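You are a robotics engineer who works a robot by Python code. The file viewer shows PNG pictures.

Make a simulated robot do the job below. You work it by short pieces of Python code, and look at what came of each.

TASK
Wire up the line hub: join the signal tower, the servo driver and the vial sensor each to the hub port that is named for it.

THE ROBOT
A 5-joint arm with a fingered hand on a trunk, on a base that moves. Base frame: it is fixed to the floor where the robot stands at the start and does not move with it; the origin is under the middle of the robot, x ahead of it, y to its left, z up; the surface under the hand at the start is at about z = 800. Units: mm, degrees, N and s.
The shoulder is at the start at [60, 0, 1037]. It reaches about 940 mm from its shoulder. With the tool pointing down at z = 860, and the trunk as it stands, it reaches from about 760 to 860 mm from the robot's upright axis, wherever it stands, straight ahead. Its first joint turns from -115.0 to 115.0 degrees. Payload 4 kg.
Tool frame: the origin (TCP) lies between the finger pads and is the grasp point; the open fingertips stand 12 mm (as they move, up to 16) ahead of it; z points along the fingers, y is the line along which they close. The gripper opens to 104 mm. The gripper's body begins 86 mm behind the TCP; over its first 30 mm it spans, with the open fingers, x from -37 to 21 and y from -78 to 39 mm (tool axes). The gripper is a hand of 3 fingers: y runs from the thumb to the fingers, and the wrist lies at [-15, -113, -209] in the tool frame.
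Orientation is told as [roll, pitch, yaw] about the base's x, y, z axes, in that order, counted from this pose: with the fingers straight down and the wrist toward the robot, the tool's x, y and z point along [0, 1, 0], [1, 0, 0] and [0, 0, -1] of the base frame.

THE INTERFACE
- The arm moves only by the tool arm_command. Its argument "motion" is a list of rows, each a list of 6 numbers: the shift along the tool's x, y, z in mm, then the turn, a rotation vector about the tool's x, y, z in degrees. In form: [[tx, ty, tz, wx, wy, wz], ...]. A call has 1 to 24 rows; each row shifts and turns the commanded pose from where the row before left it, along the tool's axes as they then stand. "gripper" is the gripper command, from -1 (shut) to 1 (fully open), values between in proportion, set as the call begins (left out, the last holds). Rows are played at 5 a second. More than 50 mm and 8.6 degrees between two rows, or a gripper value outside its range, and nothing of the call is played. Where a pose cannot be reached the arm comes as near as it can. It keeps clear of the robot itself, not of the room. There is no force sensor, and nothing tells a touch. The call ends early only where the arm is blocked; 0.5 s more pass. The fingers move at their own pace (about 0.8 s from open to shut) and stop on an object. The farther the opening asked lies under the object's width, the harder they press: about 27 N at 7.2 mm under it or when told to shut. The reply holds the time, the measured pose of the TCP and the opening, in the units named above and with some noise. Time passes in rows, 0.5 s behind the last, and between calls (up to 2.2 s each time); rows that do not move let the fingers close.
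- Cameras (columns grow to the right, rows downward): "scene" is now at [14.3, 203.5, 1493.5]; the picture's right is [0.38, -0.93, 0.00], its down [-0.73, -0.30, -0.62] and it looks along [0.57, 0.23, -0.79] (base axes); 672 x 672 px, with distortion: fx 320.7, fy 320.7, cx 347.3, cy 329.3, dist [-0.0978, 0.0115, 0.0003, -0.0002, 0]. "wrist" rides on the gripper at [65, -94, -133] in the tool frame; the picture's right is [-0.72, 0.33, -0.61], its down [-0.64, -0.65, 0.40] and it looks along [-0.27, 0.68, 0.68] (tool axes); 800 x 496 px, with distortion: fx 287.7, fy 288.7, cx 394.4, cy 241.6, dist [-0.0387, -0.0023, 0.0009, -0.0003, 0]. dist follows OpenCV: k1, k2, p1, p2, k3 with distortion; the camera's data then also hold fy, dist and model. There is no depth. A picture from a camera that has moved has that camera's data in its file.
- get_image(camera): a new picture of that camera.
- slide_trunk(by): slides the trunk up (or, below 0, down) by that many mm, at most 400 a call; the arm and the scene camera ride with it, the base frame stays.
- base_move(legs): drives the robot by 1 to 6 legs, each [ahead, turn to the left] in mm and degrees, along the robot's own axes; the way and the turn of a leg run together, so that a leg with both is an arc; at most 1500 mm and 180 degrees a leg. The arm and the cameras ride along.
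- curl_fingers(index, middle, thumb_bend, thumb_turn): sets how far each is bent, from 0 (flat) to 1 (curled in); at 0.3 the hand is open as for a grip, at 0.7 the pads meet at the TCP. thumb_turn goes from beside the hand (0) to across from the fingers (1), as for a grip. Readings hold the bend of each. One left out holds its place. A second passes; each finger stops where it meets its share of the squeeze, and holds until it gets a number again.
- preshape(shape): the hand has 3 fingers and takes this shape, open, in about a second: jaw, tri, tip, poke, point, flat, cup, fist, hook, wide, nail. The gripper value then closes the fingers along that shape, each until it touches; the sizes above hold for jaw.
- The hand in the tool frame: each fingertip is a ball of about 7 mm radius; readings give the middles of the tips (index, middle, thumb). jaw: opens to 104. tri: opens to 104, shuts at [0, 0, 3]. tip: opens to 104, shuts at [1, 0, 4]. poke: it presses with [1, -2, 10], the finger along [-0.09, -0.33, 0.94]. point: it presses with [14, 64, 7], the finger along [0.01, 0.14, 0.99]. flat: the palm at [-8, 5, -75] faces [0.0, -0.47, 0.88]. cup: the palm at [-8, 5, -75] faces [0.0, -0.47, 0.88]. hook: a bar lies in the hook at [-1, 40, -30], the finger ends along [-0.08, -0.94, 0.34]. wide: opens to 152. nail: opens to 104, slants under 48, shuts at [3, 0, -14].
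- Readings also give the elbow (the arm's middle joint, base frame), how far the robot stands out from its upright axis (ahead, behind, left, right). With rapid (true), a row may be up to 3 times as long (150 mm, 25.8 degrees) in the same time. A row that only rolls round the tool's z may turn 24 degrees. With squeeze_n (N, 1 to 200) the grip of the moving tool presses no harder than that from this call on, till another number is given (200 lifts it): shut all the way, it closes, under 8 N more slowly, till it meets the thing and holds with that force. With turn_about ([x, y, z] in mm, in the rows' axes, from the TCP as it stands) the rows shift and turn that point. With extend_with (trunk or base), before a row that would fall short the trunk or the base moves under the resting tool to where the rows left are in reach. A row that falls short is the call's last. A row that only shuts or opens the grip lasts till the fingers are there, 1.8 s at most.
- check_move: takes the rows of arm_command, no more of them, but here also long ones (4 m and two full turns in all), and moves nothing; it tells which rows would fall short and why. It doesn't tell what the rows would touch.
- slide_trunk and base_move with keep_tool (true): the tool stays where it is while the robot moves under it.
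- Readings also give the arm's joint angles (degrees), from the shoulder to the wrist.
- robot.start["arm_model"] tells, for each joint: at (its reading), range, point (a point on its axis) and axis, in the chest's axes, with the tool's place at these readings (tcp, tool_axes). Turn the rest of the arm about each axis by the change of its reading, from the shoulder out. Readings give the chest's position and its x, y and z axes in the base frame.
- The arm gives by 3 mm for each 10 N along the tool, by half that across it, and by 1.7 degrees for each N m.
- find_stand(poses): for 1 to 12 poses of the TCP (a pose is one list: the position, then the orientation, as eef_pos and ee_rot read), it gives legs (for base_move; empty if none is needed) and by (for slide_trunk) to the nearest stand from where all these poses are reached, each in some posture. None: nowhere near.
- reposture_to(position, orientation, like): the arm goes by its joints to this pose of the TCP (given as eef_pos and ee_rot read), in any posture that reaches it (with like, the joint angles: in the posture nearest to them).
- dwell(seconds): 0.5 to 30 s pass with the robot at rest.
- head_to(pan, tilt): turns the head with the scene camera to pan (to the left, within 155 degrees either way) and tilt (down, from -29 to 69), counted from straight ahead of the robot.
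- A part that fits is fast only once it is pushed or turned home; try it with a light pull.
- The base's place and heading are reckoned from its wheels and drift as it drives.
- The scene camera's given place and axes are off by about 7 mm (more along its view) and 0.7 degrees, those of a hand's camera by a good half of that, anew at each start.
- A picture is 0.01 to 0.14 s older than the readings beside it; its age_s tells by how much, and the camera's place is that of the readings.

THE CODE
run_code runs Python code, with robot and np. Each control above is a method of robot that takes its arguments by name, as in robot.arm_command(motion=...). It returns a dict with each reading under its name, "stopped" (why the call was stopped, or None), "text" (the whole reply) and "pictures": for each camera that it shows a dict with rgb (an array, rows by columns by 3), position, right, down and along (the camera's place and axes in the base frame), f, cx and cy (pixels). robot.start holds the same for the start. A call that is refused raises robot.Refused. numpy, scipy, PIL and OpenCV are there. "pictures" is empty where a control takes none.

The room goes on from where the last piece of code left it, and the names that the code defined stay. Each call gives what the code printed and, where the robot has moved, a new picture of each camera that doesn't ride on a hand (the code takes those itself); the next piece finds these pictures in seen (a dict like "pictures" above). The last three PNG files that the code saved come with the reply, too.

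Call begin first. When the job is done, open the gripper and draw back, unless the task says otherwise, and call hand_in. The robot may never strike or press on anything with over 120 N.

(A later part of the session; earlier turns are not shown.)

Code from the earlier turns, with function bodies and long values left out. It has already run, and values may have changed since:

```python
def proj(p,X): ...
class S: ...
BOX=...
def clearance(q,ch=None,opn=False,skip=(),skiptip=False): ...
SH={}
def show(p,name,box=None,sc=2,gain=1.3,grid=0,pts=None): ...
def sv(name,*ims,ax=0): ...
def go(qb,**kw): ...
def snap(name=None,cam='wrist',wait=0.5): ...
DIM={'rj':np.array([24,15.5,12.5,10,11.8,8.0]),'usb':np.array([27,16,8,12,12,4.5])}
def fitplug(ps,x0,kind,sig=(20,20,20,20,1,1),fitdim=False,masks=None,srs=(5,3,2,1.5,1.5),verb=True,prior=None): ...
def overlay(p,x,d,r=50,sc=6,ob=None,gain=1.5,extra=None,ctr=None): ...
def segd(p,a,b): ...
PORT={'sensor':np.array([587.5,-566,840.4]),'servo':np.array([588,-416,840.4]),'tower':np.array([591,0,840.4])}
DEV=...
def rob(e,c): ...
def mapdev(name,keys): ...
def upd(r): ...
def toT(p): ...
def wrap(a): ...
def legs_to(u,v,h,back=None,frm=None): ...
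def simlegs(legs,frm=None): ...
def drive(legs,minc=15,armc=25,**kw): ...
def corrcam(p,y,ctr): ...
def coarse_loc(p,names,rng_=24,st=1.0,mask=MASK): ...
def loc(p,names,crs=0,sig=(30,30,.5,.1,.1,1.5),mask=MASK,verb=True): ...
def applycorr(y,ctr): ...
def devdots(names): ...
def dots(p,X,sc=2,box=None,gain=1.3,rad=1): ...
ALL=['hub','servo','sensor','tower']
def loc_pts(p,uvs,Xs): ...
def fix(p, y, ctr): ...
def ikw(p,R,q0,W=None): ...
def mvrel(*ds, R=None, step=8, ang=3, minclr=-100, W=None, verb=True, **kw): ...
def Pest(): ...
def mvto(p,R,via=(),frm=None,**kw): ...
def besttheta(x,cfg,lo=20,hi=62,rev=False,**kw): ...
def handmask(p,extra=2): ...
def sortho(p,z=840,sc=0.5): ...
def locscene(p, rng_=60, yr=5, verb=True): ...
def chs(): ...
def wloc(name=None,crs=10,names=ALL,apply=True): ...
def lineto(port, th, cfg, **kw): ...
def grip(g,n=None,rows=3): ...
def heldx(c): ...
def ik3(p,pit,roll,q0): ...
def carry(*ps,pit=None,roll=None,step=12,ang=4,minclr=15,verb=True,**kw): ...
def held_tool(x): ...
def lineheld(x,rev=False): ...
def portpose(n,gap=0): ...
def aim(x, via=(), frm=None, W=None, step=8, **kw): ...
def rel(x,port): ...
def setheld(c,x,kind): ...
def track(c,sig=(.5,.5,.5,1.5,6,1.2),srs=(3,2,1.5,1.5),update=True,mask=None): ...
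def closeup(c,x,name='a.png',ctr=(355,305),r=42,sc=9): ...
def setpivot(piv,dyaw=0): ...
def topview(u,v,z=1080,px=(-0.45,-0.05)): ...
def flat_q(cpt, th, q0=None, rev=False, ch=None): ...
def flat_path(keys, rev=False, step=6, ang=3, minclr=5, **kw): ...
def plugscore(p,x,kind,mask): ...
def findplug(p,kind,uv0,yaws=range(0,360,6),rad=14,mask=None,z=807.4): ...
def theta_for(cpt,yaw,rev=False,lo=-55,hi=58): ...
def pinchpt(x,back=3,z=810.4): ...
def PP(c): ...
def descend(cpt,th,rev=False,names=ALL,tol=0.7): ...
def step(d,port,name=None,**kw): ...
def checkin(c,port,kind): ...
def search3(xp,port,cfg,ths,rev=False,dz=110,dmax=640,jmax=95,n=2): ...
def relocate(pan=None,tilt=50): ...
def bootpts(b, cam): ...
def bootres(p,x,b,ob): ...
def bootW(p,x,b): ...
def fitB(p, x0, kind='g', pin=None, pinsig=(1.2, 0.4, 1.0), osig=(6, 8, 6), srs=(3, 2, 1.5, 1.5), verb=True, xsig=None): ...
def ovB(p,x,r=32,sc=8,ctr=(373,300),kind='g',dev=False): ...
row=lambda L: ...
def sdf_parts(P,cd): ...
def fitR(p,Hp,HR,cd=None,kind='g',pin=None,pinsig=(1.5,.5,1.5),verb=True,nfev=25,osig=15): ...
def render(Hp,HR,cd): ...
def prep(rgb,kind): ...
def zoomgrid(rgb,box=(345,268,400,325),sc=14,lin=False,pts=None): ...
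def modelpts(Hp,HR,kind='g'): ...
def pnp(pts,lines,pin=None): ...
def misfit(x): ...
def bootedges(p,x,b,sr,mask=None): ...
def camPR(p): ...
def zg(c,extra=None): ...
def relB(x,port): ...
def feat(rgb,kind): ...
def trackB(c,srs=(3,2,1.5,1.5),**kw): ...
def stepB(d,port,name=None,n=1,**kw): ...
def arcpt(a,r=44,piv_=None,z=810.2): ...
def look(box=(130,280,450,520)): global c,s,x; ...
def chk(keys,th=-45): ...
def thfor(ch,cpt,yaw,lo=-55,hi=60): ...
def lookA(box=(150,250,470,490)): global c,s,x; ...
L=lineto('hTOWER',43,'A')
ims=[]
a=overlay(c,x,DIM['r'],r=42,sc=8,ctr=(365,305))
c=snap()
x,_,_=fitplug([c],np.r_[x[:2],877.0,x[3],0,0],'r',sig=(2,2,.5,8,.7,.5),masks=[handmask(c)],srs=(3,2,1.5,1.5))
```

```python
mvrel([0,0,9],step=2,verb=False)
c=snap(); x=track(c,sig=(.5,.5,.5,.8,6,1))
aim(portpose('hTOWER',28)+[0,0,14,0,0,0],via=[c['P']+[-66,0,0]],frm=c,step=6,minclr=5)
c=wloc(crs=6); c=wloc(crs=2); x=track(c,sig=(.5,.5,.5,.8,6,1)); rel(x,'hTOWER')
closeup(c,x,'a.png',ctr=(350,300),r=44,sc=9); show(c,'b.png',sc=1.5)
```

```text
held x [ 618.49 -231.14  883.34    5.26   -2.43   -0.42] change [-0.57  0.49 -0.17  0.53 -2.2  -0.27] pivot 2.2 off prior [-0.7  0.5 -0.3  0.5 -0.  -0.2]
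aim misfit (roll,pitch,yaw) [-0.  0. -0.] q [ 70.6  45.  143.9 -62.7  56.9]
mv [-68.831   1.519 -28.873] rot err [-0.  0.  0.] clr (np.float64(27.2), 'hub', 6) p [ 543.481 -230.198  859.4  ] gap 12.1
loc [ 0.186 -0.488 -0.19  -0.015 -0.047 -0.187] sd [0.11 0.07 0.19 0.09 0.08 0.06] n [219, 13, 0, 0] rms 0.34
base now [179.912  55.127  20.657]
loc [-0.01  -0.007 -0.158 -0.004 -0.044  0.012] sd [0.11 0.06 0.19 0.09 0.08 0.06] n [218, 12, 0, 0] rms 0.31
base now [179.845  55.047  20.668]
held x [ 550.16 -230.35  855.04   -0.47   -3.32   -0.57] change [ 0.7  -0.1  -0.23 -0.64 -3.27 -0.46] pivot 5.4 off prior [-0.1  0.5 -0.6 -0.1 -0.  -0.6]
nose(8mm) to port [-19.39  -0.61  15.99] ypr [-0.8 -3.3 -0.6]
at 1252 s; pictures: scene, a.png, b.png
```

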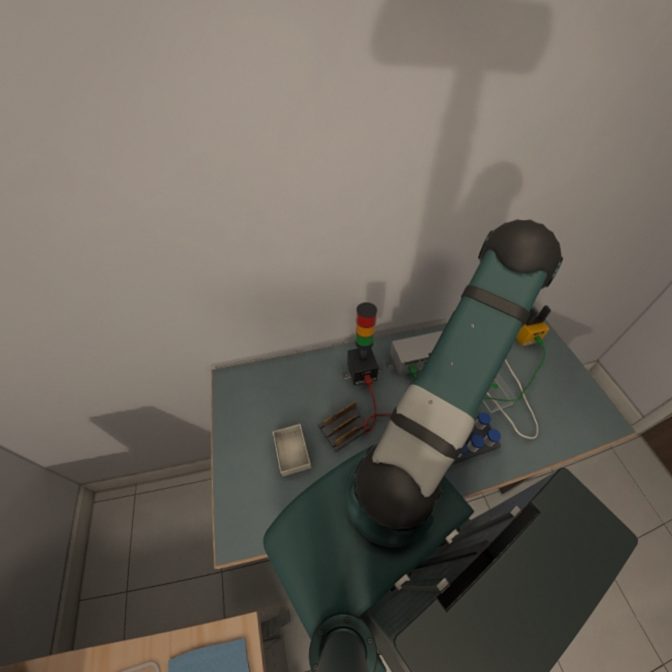

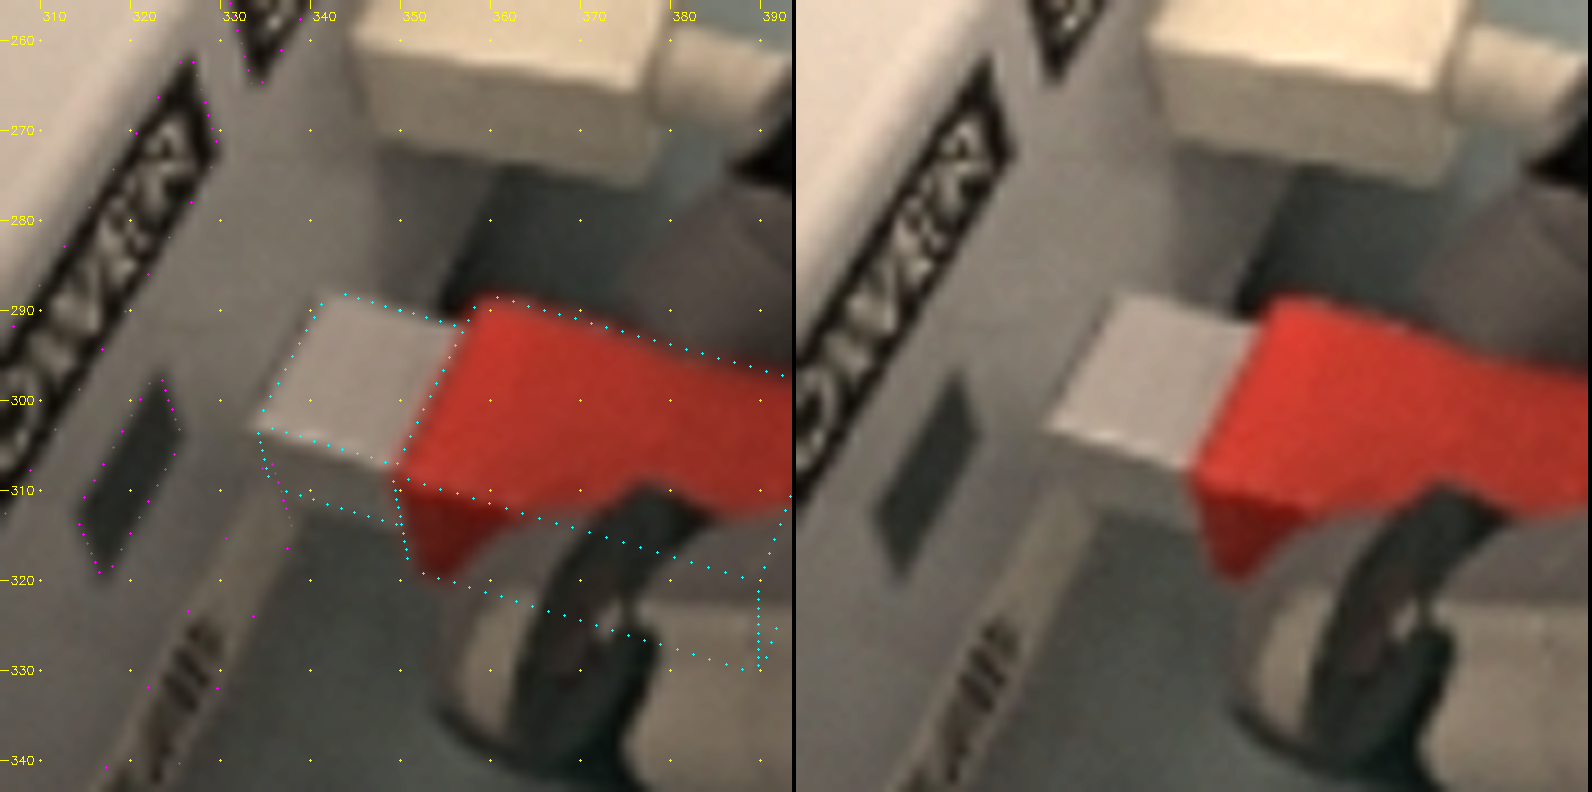

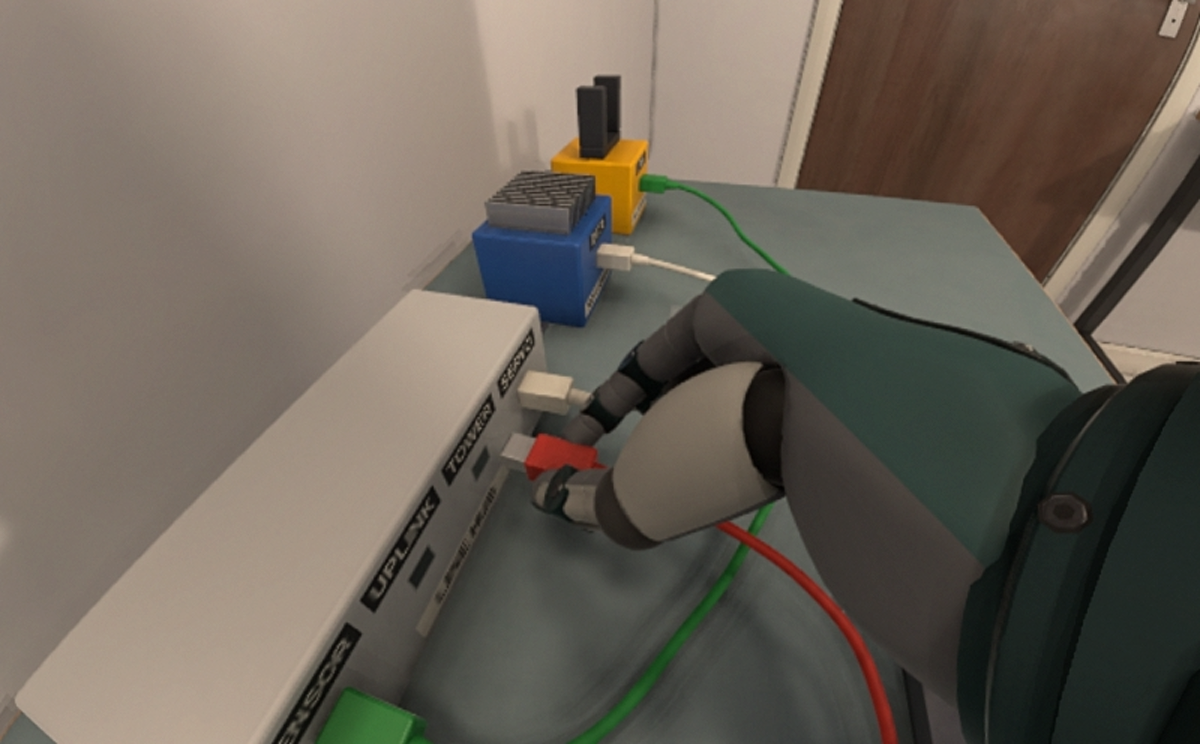

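```python
BOX['pw1']=([545,-287,830],[590,-269,847])
aim(portpose('hTOWER',17),frm=c,step=3,minclr=4)
SIG=(1,.7,.5,.8,4,1)
c,x=step([0,0,0],'hTOWER'); c,x=step([0,0,0],'hTOWER')
print(misfit(portpose('hTOWER',0)), clearance(misfit(portpose('hTOWER',0))[1],skiptip=True))
closeup(c,x,'a.png',ctr=(355,298),r=44,sc=9)
```

```text
aim misfit (roll,pitch,yaw) [ 0.6 -0.7  1.1] q [ 69.4  46.1 141.1 -58.6  55.3]
mv [ 10.605  -0.325 -14.806] rot err [-0. -0. -0.] clr (np.float64(13.4), 'pw1', 6) p [ 555.313 -231.211  844.9  ] gap 11.2
TCP [-35.15  -1.54   5.28] tips [[1.1, 12.2, 3.5], [0.6, -13.0, 3.4]]
held x [ 559.94 -231.24  840.62    1.09    1.22    1.42] change [-0.44 -0.44  0.23 -0.47  1.88  0.95] pivot 3.9 off prior [-0.5  0.  -0.3 -0.6  0.3  0.3]
nose(8mm) to port [-9.59 -1.   -0.07] ypr [0.7 1.2 1.4]
   body gap 17.59
TCP [-35.18  -1.54   5.34] tips [[1.1, 12.2, 3.5], [0.6, -13.0, 3.4]]
held x [ 559.73 -231.11  840.59    1.4     1.43    1.24] change [-0.18  0.13 -0.09  0.3   0.2  -0.17] pivot 3.3 off prior [-0.7  0.1 -0.3 -0.3 -0.1  0.2]
nose(8mm) to port [-9.8  -0.76 -0.17] ypr [1.  1.4 1.2]
   body gap 17.8
(array([ 0.8, -0.9,  1.6]), array([ 67.8,  47.7, 139.4, -60.3,  57.1])) (np.float64(7.8), 'pw1', 6)
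at 1256 s; pictures: scene, a.png
```

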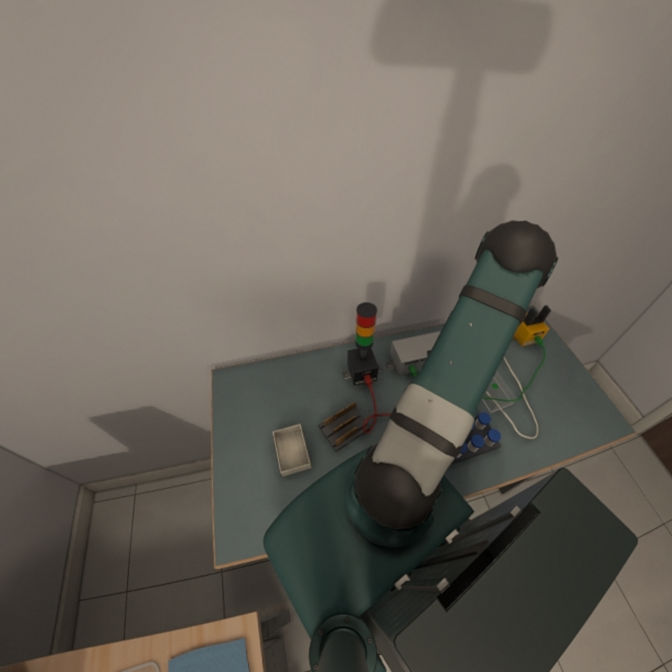

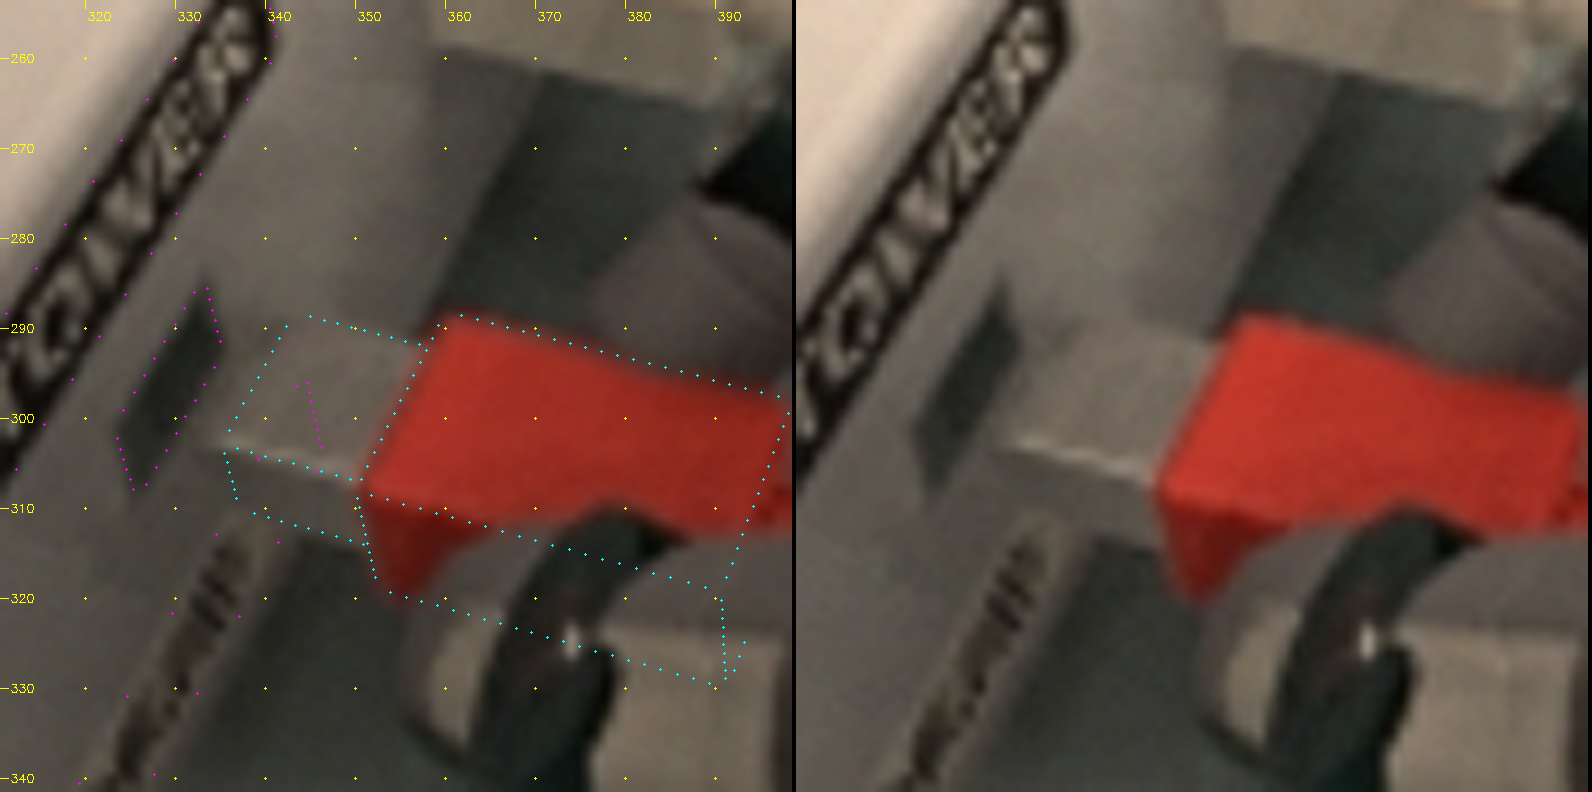

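```python
ims=[]
for d in ([4,0.8,0.1],[3,0,0],[2.5,0,0]):
    c,x=step(d,'hTOWER'); ims.append(overlay(c,x,DIM['r'],r=32,sc=8,ctr=(352,298),extra=devdots(ALL)))
sv('a.png',*ims,ax=1)
```

```text
TCP [-31.2   -0.14   5.14] tips [[1.1, 12.2, 3.5], [0.6, -13.0, 3.4]]
held x [ 563.7  -229.48  840.58    2.16   -0.12    1.5 ] change [-0.02  0.2   0.17  0.45 -1.34  0.07] pivot 5.2 off prior [-0.8  0.3 -0.2  0.2  0.5  0.3]
nose(8mm) to port [-5.82  1.13  0.38] ypr [ 1.8 -0.1  1.5]
   body gap 13.82
TCP [-28.3   -0.26   5.02] tips [[1.1, 12.2, 3.5], [0.6, -13.0, 3.4]]
held x [ 566.67 -229.84  840.32    1.64   -2.12    1.03] change [ 0.06 -0.26 -0.15 -0.61 -1.87 -0.5 ] pivot 6.4 off prior [-0.8  0.1 -0.4 -0.4 -0.2 -0.2]
nose(8mm) to port [-2.86  0.56  0.84] ypr [ 1.3 -2.1  1. ]
   body gap 10.86
TCP [-26.07  -1.14   5.98] tips [[2.1, 11.4, 4.5], [-0.2, -12.4, 3.6]]
held x [ 568.3  -231.03  841.15    2.61    4.22    0.54] change [-0.61 -0.32 -0.13  0.91  6.42 -0.61] pivot 0.8 off prior [-1.1 -0.2 -0.4  0.4  0.7 -1. ]
nose(8mm) to port [-1.29 -0.29 -0.62] ypr [2.3 4.2 0.5]
   body gap 9.29
at 1260 s; pictures: scene, a.png
```

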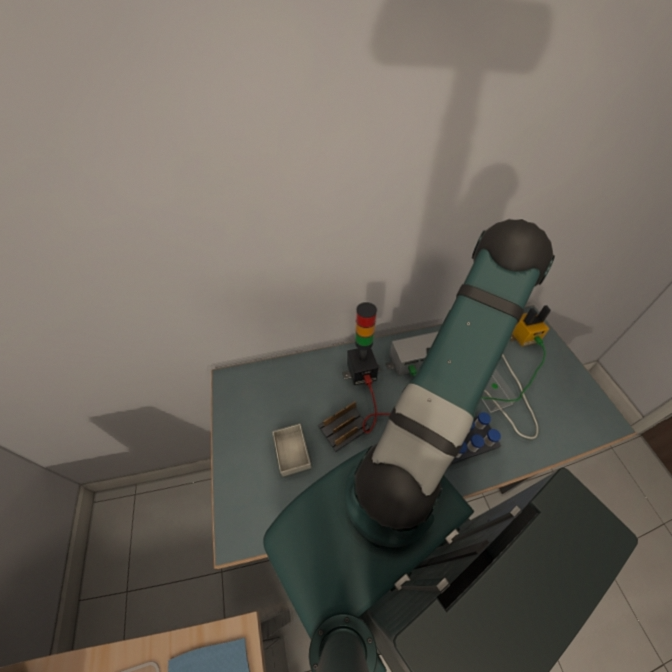

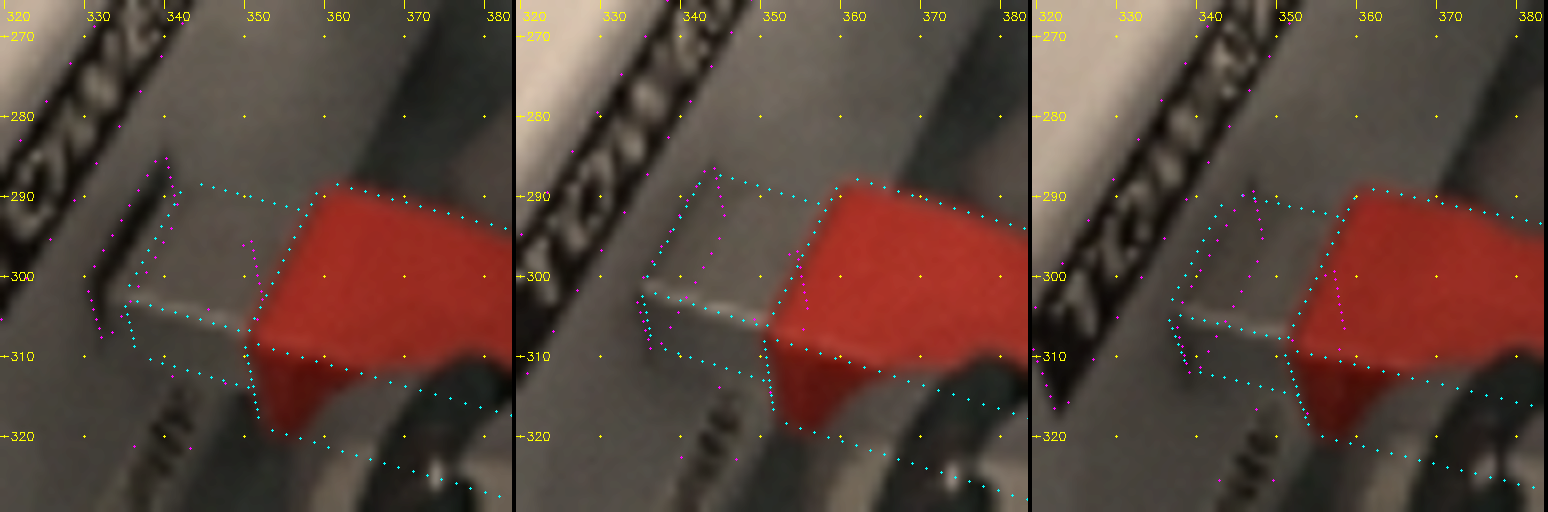

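```python
ims=[]
c,x=step([1.5,0.6,-1.3],'hTOWER'); ims.append(overlay(c,x,DIM['r'],r=32,sc=8,ctr=(355,298),extra=devdots(ALL)))
grip(-1,30,rows=2)
for d in ([2.5,0,-0.3],[2.5,0,-0.3]):
    c,x=step(d,'hTOWER'); ims.append(overlay(c,x,DIM['r'],r=32,sc=8,ctr=(355,298),extra=devdots(ALL)))
sv('a.png',*ims,ax=1)
```

```text
TCP [-25.71  -0.76   4.88] tips [[1.9, 12.4, 4.6], [-0.2, -12.4, 3.6]]
held x [ 568.79 -230.71  840.39    2.85    0.27    0.67] change [ 0.13 -0.07  0.33  0.18 -3.86  0.06] pivot 3.9 off prior [-1.1 -0.3 -0.2  0.6 -0.1 -0.8]
nose(8mm) to port [-0.75  0.11  0.04] ypr [2.5 0.3 0.7]
   body gap 8.75
grip -1 30 gap 9.4 [[0.5, 12.3, 4.4], [-8.7, -2.3, -58.9], [-0.2, -12.4, 3.6]] None
TCP [-23.41  -0.42   4.01] tips [[0.5, 12.3, 4.4], [-0.2, -12.4, 3.6]]
held x [ 570.76 -230.11  839.48    1.36   -0.92    1.36] change [-0.34  0.24 -0.05 -1.61 -1.08  0.53] pivot 5.2 off prior [-1.5 -0.1 -0.2 -0.9  0.  -0.2]
nose(8mm) to port [ 1.24  0.17 -0.43] ypr [ 1.  -0.9  1.4]
   body gap 6.76
TCP [-21.58  -0.36   4.36] tips [[0.5, 12.3, 4.4], [-0.2, -12.4, 3.6]]
held x [ 572.15 -230.13  839.84    1.96   -1.24    1.37] change [-0.45 -0.1   0.01  0.37 -0.4   0.01] pivot 5.8 off prior [-2.  -0.2 -0.3 -0.6  0.3 -0.2]
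nose(8mm) to port [2.62 0.35 0.04] ypr [ 1.6 -1.2  1.4]
   body gap 5.38
at 1264 s; pictures: scene, a.png
```

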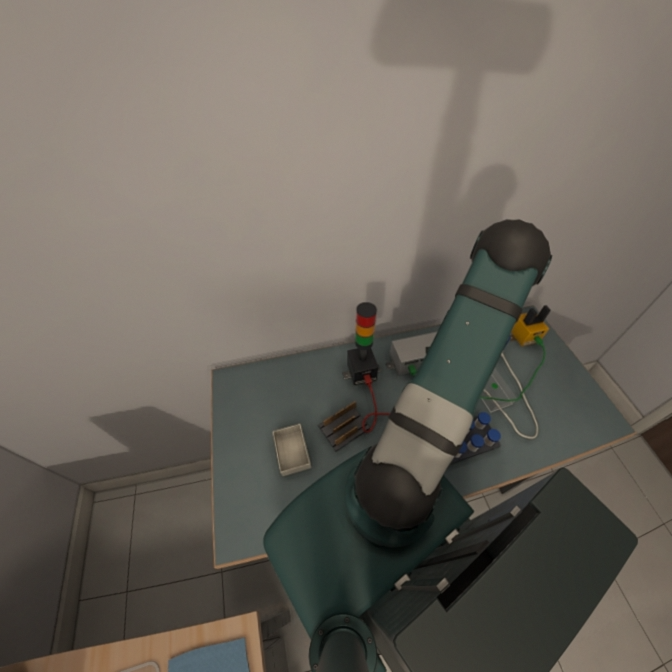

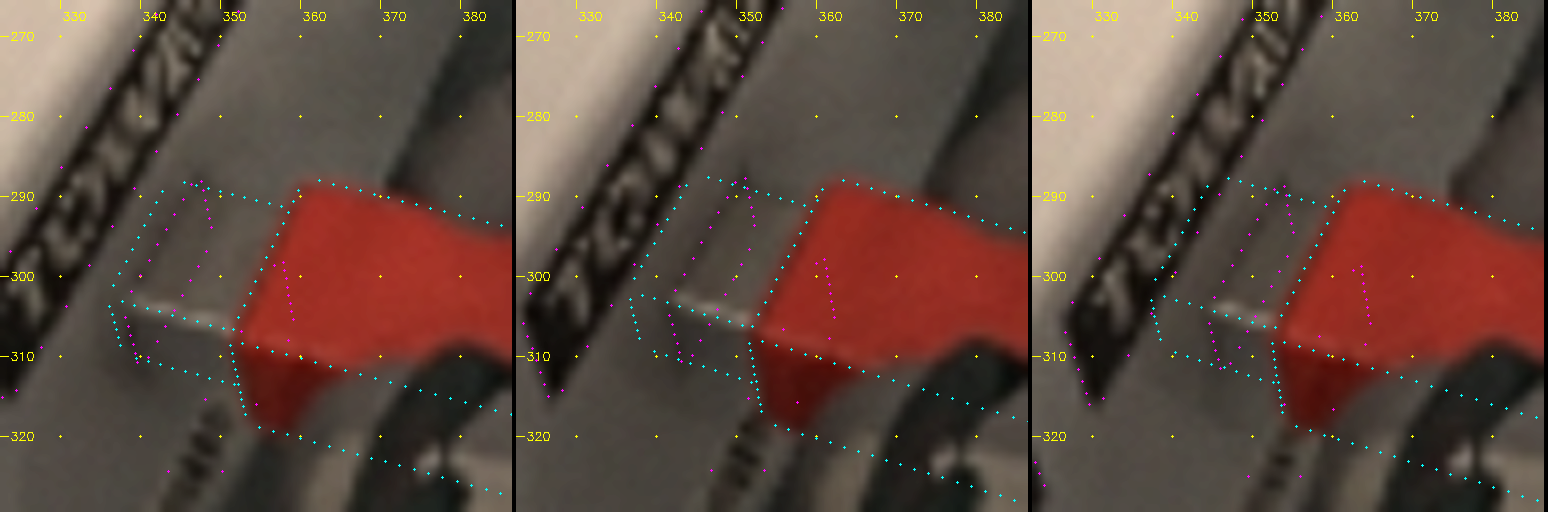

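```python
ims=[]
for d in ([2.5,0,-0.2],[2.5,0,-0.2],[2.5,0,-0.2]):
    c,x=step(d,'hTOWER'); ims.append(overlay(c,x,DIM['r'],r=32,sc=8,ctr=(358,298),extra=devdots(ALL)))
sv('a.png',*ims,ax=1)
```

```text
TCP [-20.6   -0.14   4.62] tips [[0.5, 12.3, 4.4], [-0.2, -12.4, 3.6]]
held x [ 572.86 -229.86  840.22    1.9    -0.96    1.86] change [-0.27  0.04  0.12 -0.11  0.32  0.44] pivot 5.5 off prior [-2.3 -0.1 -0.1 -0.7  0.3  0.2]
nose(8mm) to port [3.33 0.59 0.32] ypr [ 1.5 -1.   1.9]
   body gap 4.67
TCP [-18.14   0.2    4.27] tips [[0.5, 12.3, 4.4], [1.5, -12.3, 2.7]]
held x [ 575.32 -229.89  839.51    1.52   -1.27    1.72] change [-0.02 -0.39 -0.36 -0.57 -0.15 -0.18] pivot 5.5 off prior [-2.3 -0.5 -0.5 -1.3  0.2  0. ]
nose(8mm) to port [ 5.8   0.41 -0.28] ypr [ 1.2 -1.3  1.7]
   body gap 2.2
TCP [-16.19   0.33   4.23] tips [[0.5, 12.3, 4.4], [1.5, -12.3, 2.7]]
held x [ 577.34 -229.9   839.57    1.23   -0.31    1.74] change [ 0.06 -0.15  0.09 -0.35  1.09 -0.17] pivot 4.6 off prior [-2.2 -0.7 -0.4 -1.6  0.3 -0.1]
nose(8mm) to port [ 7.82  0.29 -0.57] ypr [ 0.9 -0.3  1.7]
   body gap 0.18
at 1267 s; pictures: scene, a.png
```

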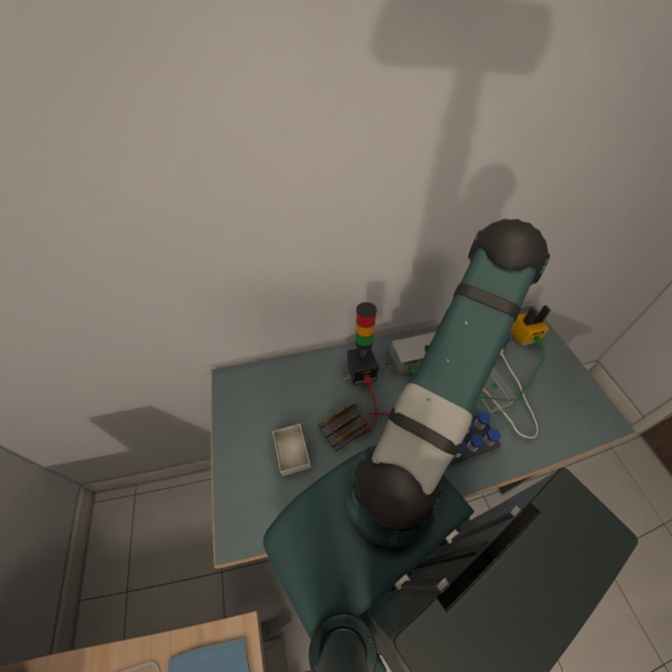

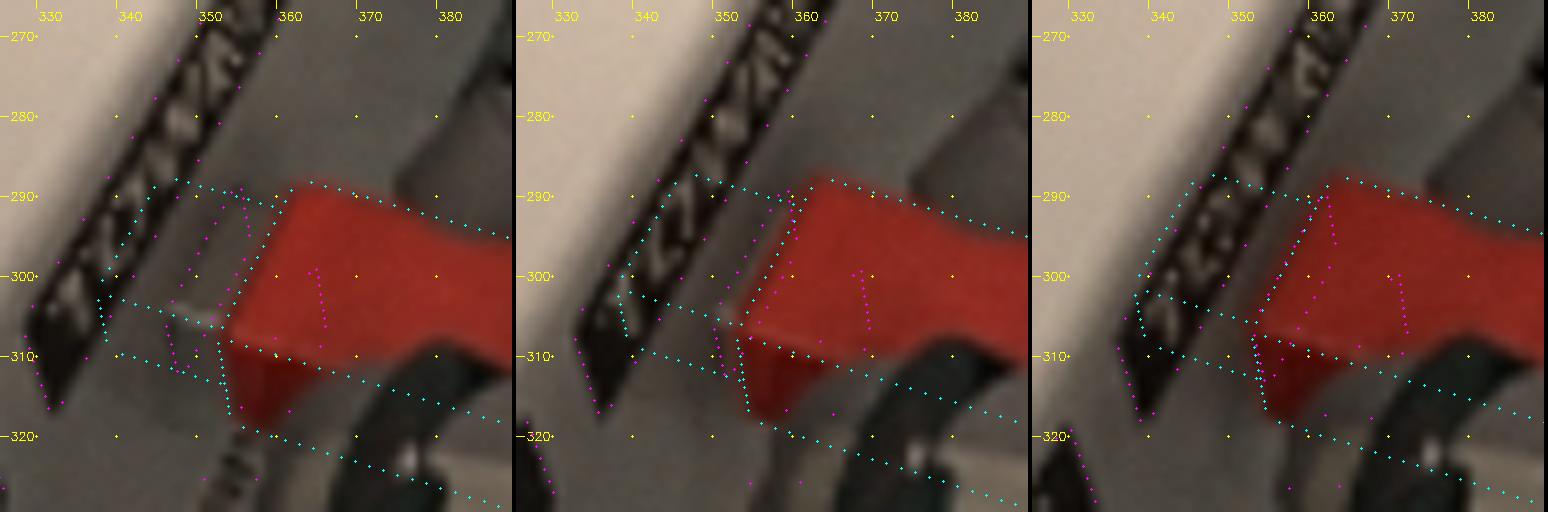

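```python
ims=[]
for d in ([2.3,0,-0.2],[-7,0,1.2],[-2,0,0],[8.8,0,-1.0],[-5.5,0,1.0]):
    c,x=step(d,'hTOWER'); ims.append(overlay(c,portpose('hTOWER'),DIM['r'],r=32,sc=8,ctr=(365,298),extra=devdots(ALL)))
sv('a.png',ims[0],ims[2],ims[4],ax=1)
```

```text
TCP [-14.85   0.69   4.65] tips [[0.5, 12.3, 4.4], [-0.5, -11.7, 2.2]]
held x [ 577.38 -230.05  839.75    1.58    1.12    1.74] change [-1.3  -0.52 -0.23  0.23  1.41 -0.01] pivot 3.1 off prior [-3.4 -1.2 -0.6 -1.5  0.3 -0.2]
nose(8mm) to port [ 7.85  0.26 -0.9 ] ypr [1.2 1.1 1.7]
   body gap 0.15
TCP [-16.33   0.15   4.51] tips [[0.5, 12.3, 4.4], [-0.8, -12.2, 2.6]]
held x [ 577.22 -229.96  839.89    1.45    0.84    1.44] change [ 1.33  0.66  0.28  0.15 -0.4  -0.2 ] pivot 3.4 off prior [-2.1 -0.5 -0.3 -1.3  0.2 -0.4]
nose(8mm) to port [ 7.7   0.31 -0.66] ypr [1.1 0.8 1.4]
   body gap 0.3
TCP [-16.92  -0.08   4.16] tips [[0.5, 12.3, 4.4], [0.5, -11.9, 2.8]]
held x [ 577.15 -230.11  839.45    1.59   -0.77    1.43] change [ 0.53  0.08 -0.09  0.17 -1.66  0.02] pivot 5.1 off prior [-1.6 -0.5 -0.4 -1.1  0.2 -0.3]
nose(8mm) to port [ 7.62  0.21 -0.52] ypr [ 1.2 -0.8  1.4]
   body gap 0.38
TCP [-14.92   0.37   4.38] tips [[0.5, 12.3, 4.4], [-1.6, -10.7, 3.3]]
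held x [ 580.78 -229.52  840.26    2.36   -5.63    1.97] change [ 1.63  0.1   0.59  0.55 -4.84  0.27] pivot 8.5 off prior [-0.2 -0.4  0.  -0.4 -1.2  0. ]
nose(8mm) to port [11.16  1.05  2.04] ypr [ 2.  -5.6  2. ]
   body gap -3.16
TCP [-15.9    0.21   4.21] tips [[0.5, 12.3, 4.4], [-0.2, -12.3, 2.8]]
held x [ 580.84 -229.38  840.28    2.16   -6.73    1.79] change [ 1.04  0.31  0.19 -0.05 -1.08 -0.05] pivot 11.2 off prior [ 0.7 -0.   0.1 -0.4  0.4  0. ]
nose(8mm) to port [11.18  1.11  2.46] ypr [ 1.8 -6.7  1.8]
   body gap -3.18
at 1274 s; pictures: scene, a.png
```

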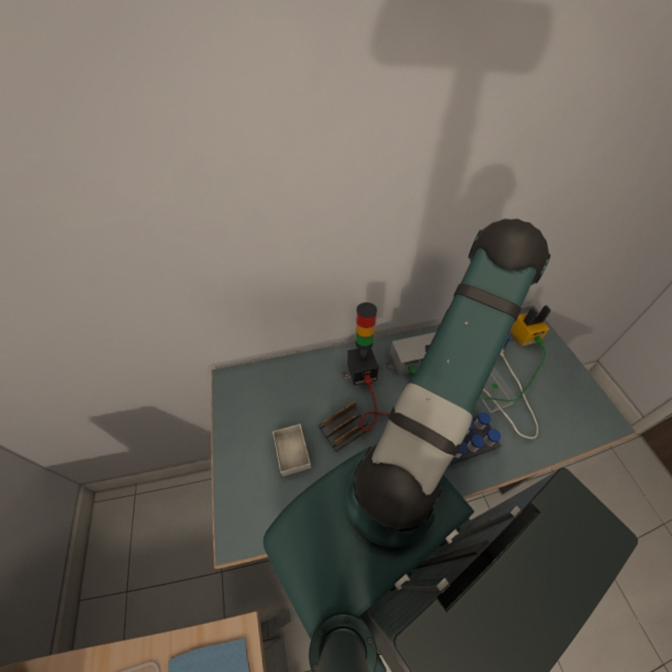

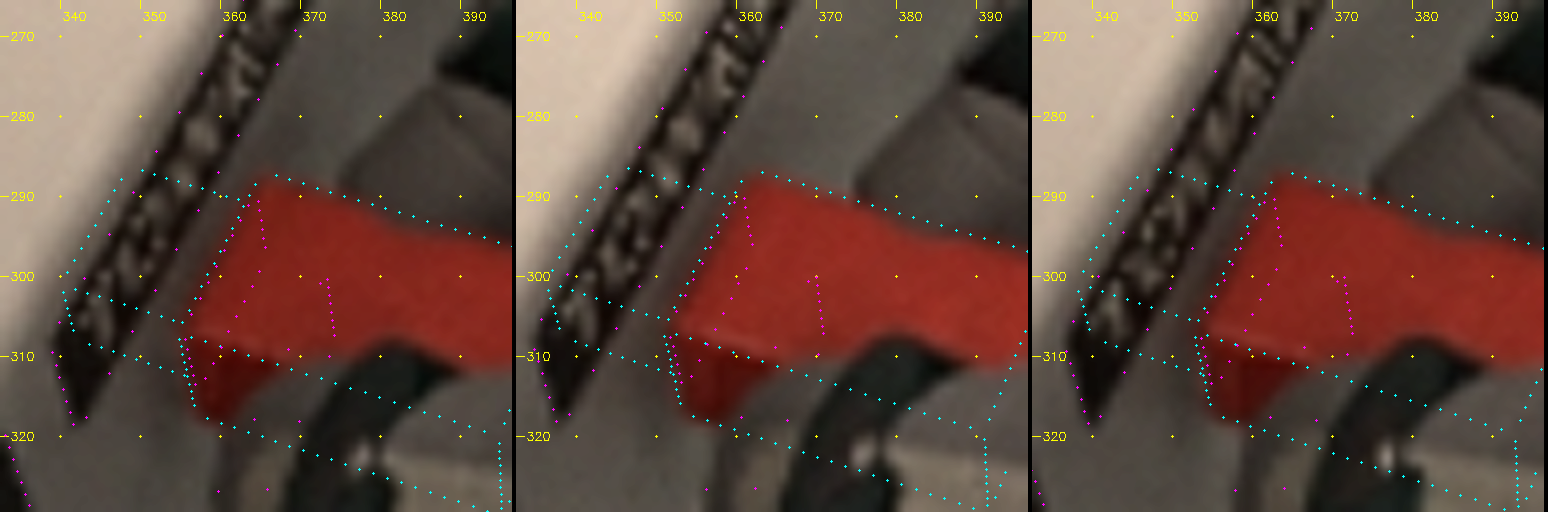

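```python
grip(-0.55,rows=4)
mvrel([-3,0,14],[-14,0,45],minclr=3)
p=snap(); c,y,ctr=loc(p,ALL,sig=(3,3,.5,.1,.1,.3)); xx=checkin(c,'hTOWER','r')
uv=proj(c,PORT['hTOWER']+[-10,0,0])[0]
sv('a.png',overlay(c,portpose('hTOWER'),DIM['r'],r=40,sc=9,ctr=tuple(uv.round().astype(int))),show(c,None,(uv[0]-40,uv[1]-40,uv[0]+40,uv[1]+40),sc=9,gain=1.9),ax=1)
show(c,'b.png',sc=1.5)
```

```text
grip -0.55 None gap 24.6 [[-1.0, 19.4, 3.9], [-9.5, -3.9, -48.4], [0.8, -19.7, 3.5]] None
mv [-14.   0.  45.] rot err [-0.4  0.5 -0.8] clr (np.float64(13.2), 'pw1', 6) p [ 560.706 -230.116  886.7  ] gap 24.0
loc [ 0.123  0.345  0.351 -0.032 -0.023 -0.086] sd [0.11 0.09 0.29 0.09 0.09 0.06] n [177, 0, 0, 0] rms 0.41
nose(8mm) to port [ 7.72  0.31 -0.79] ypr [0.4 1.9 0.3]
hTOWER body gap 0.28
at 1278 s; pictures: scene, a.png, b.png
```

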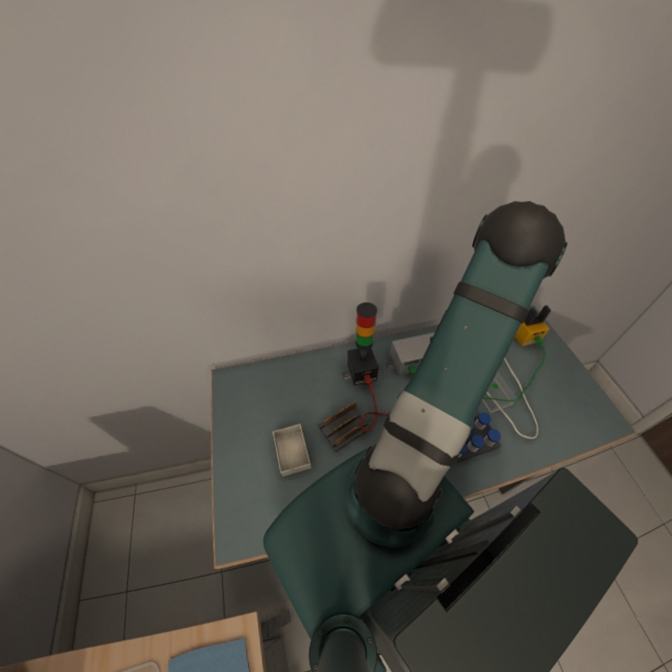

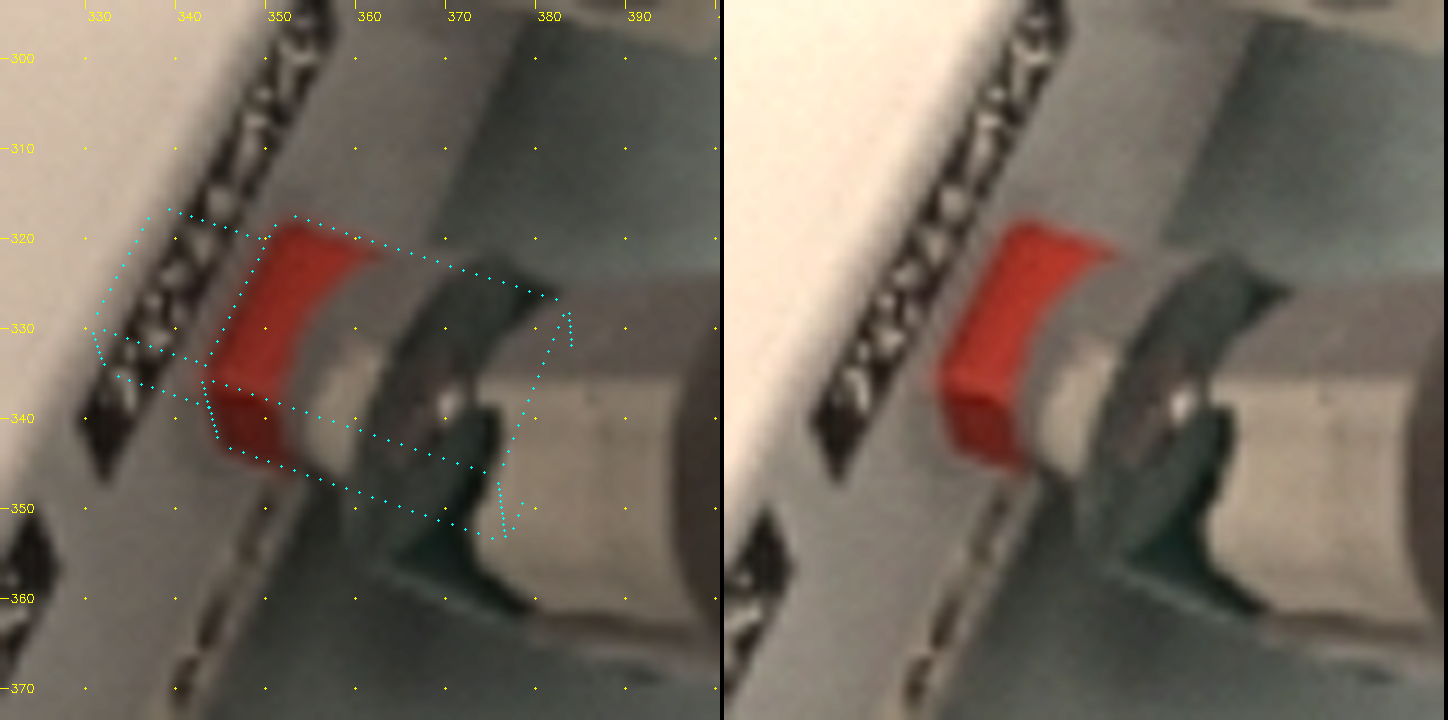

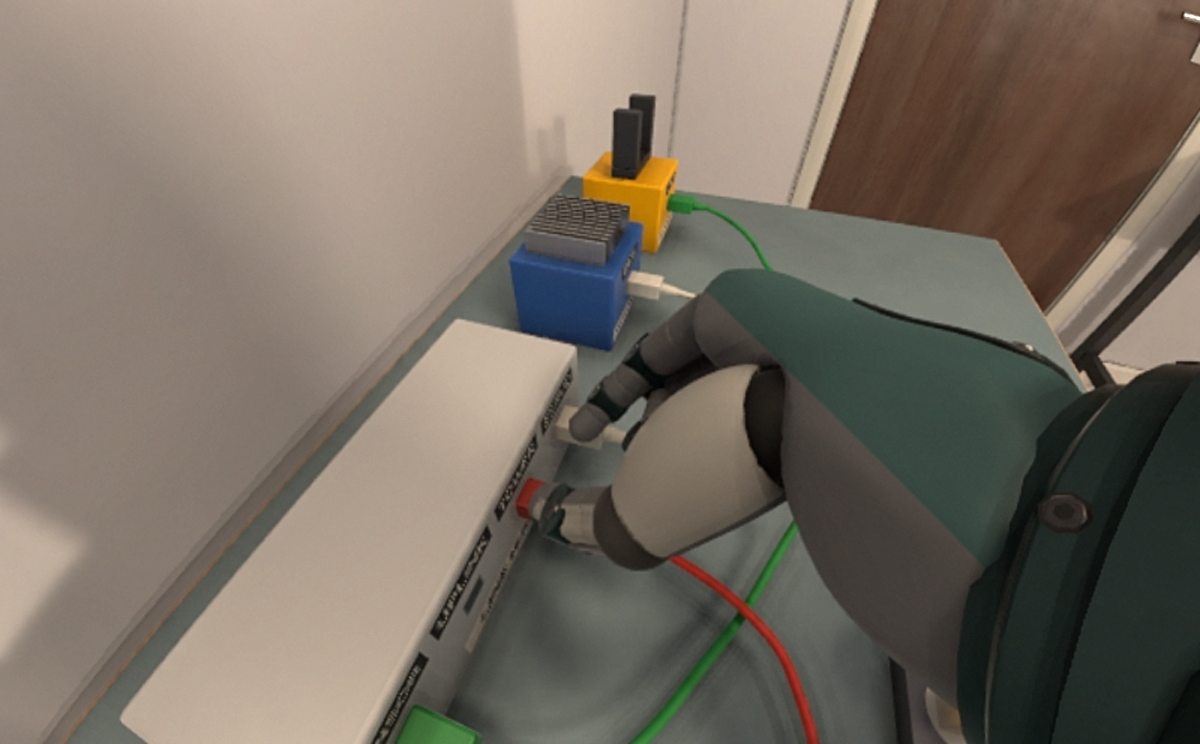

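```python
DEV['hub']['R']=[r for r in DEV['hub']['R'] if not (r[0]==-24 and r[1]==0)]
BOX['pr1']=([545,-239,830],[590,-221,847])
carry((555,-235,930),(550,-240,990),pit=135,minclr=15)
drive([[-150,0]],minc=15,armc=25)
ims=[]; res={}
for port,kind in (('sensor','g'),('servo','w'),('hSERVO','w'),('hTOWER','r'),('hSENSOR','g')):
    P=PORT[port]; tgt=np.array([520,P[1]+12,915.])
    q=ik3(tgt,128,60,S.q); go(q,opn=False)
    c=wloc(crs=6 if not res else 2); xx=checkin(c,port,kind); res[port]=xx
    uv=proj(c,P+[-10,0,0])[0]; ims.append(np.array(show(c,None,(uv[0]-40,uv[1]-40,uv[0]+40,uv[1]+40),sc=6,gain=1.5))[:480,:480]); SH['fin'+port]=c
sv('a.png',*ims[:3],ax=1); sv('b.png',*ims[3:],ax=1)
```

```text
carry p [ 551.464 -238.485  992.1  ] q [ 70.6  11.4 144.6 -21.2  55.6] clr (np.float64(60.9), 'hub', 6) gap 24.0
legs [[-150.0, 0.0]] base clr 40 arm clr (np.float64(121.4), 'vials', 0)
stopped None base [44.295  3.742 20.608] want [39.203  2.508 20.668]
q [ 77.9  52.4  90.6 -14.9  60. ] err [-0.005  0.07  -0.194  0.225  0.   ] p [ 521.08  -556.421  914.6  ] clr (np.float64(58.9), 'pg2', 0)
loc [-5.255 -0.738 -0.076 -0.007  0.02   0.136] sd [0.31 0.38 0.47 0.1  0.1  0.26] n [0, 0, 59, 0] rms 0.44
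base now [40.109  3.507 20.744]
nose(8mm) to port [ 7.71 -0.23 -0.45] ypr [-1.5  0.9  0.6]
sensor body gap 0.29
q [ 70.1  41.3 116.4 -29.8  59.9] err [ 0.132  0.078  0.131 -0.309 -0.1  ] p [ 517.181 -409.228  915.   ] clr (np.float64(57.4), 'pw2', 0)
loc [ 0.874 -0.583 -0.206 -0.018  0.009 -0.202] sd [0.31 0.3  0.43 0.09 0.09 0.13] n [0, 63, 5, 0] rms 0.39
base now [42.378  4.685 20.542]
nose(8mm) to port [7.88 0.41 1.13] ypr [ 0.9 -2.6  0.9]
servo body gap 0.12
q [ 59.5  34.6 134.6 -41.2  60. ] err [ 0.016 -0.016  0.301 -0.285  0.   ] p [ 516.848 -265.118  915.   ] clr (np.float64(58.5), 'pw2', 0)
loc [ 0.555 -0.117 -0.035 -0.099 -0.    -0.086] sd [0.16 0.15 0.22 0.08 0.09 0.06] n [188, 28, 0, 0] rms 0.41
base now [43.359  5.421 20.462]
nose(8mm) to port [7.24 0.29 0.29] ypr [ 1.3 -0.1  1.1]
hSERVO body gap 0.76
q [ 55.   33.  139.1 -44.1  59.8] err [-0.108 -0.2    0.068  0.132 -0.2  ] p [ 519.131 -218.474  915.3  ] clr (np.float64(61.0), 'pr1', 0)
loc [-0.135  0.316  0.18   0.014 -0.038  0.082] sd [0.17 0.18 0.23 0.09 0.09 0.07] n [199, 6, 0, 0] rms 0.39
base now [42.825  4.999 20.538]
nose(8mm) to port [ 7.7  -0.02 -0.29] ypr [-1.2  0.4  1. ]
hTOWER body gap 0.3
q [ 44.7  31.6 145.8 -49.3  60.1] err [-0.088  0.102 -0.21   0.208  0.1  ] p [ 519.628 -122.64   916.   ] clr (np.float64(58.2), 'pg1', 0)
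loc [-0.252 -0.071 -0.056  0.067  0.003  0.108] sd [0.17 0.22 0.2  0.08 0.09 0.06] n [140, 0, 0, 33] rms 0.4
base now [42.417  4.089 20.651]
nose(8mm) to port [ 7.99 -0.41 -0.01] ypr [-0.9 -0.1 -0.5]
hSENSOR body gap 0.01
at 1293 s; pictures: scene, a.png, b.png
```

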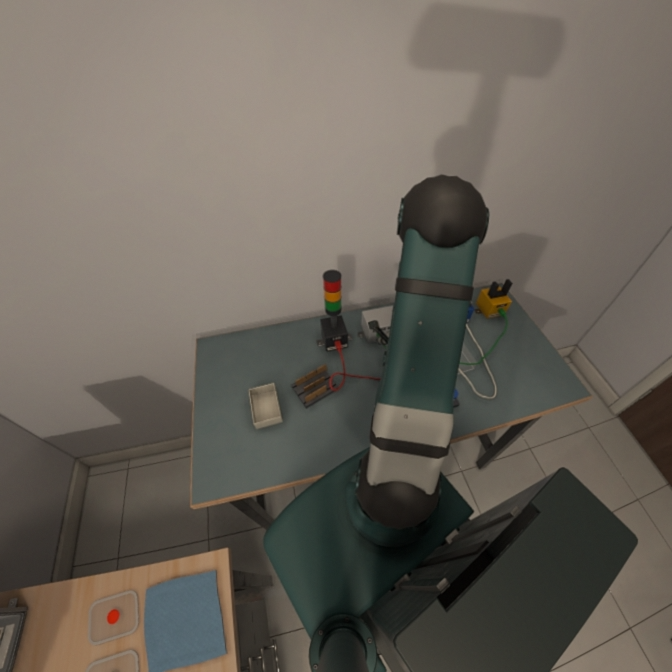

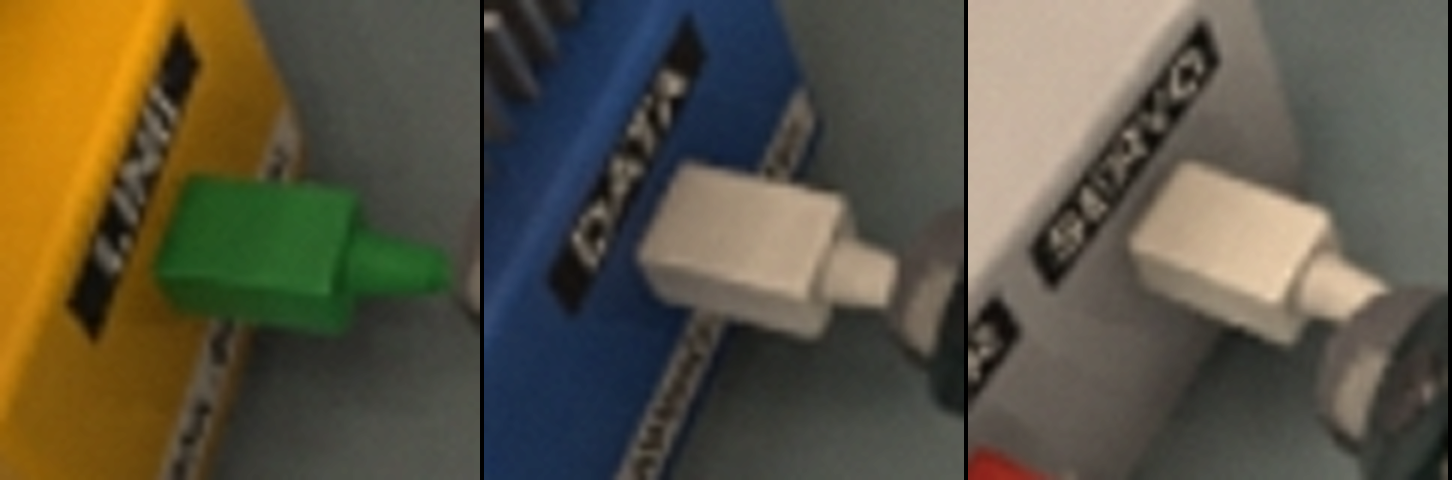

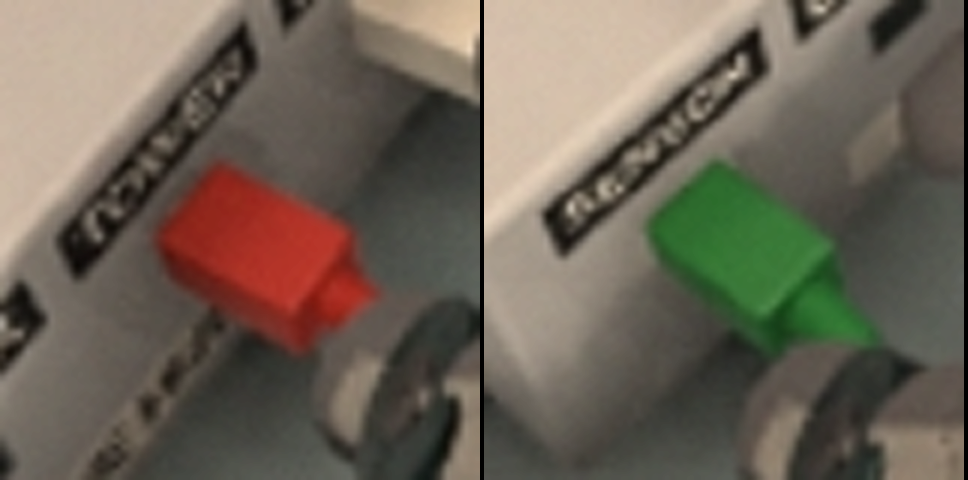

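```python
ims=[]
for tgt in ((545,-245,885.),(575,-235,900.),(600,-215,905.)):
    q=ik3(np.array(tgt,float),125,58,S.q); go(q,opn=False)
    c=wloc(crs=2); xx=checkin(c,'hSERVO','w')
    uv=proj(c,PORT['hSERVO']+[-8,0,0])[0].round().astype(int); ims.append(np.array(overlay(c,portpose('hSERVO'),np.r_[DIM['w'][:3],0.1,DIM['w'][4:]],r=26,sc=10,ctr=tuple(uv))))
sv('a.png',*ims,ax=1)
```

```text
q [ 55.9  41.9 131.3 -48.1  57.9] err [-0.109 -0.162 -0.352  0.614 -0.1  ] p [ 546.131 -245.907  887.4  ] clr (np.float64(28.3), 'pr1', 0)
loc [ 0.035 -0.471  0.212 -0.035 -0.022 -0.098] sd [0.13 0.11 0.2  0.09 0.09 0.07] n [187, 22, 0, 0] rms 0.38
base now [42.86   4.343 20.547]
nose(8mm) to port [7.36 0.44 0.42] ypr [ 1.3 -0.8  0.8]
hSERVO body gap 0.64
q [ 53.2  40.3 128.8 -44.1  57.9] err [-0.042  0.01   0.008 -0.017 -0.1  ] p [ 573.477 -235.115  900.   ] clr (np.float64(20.9), 'hub', 0)
loc [ 0.333 -0.203  0.103 -0.013 -0.017  0.059] sd [0.19 0.11 0.34 0.1  0.09 0.12] n [116, 0, 0, 0] rms 0.28
base now [42.971  3.737 20.606]
nose(8mm) to port [7.33 0.37 0.1 ] ypr [ 1.3 -0.   0.2]
hSERVO body gap 0.67
q [ 50.2  40.4 126.9 -42.7  58. ] err [ 0.089  0.247  0.231 -0.878  0.   ] p [ 596.906 -216.078  904.5  ] clr (np.float64(20.0), 'hub', 0)
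loc [-0.561  0.801 -0.107 -0.016 -0.016 -0.072] sd [0.22 0.11 0.47 0.1  0.1  0.12] n [85, 0, 0, 0] rms 0.42
base now [42.663  5.093 20.534]
nose(8mm) to port [ 8. -0.  0.] ypr [0. 0. 0.]
hSERVO body gap 0.0
at 1298 s; pictures: scene, a.png
```

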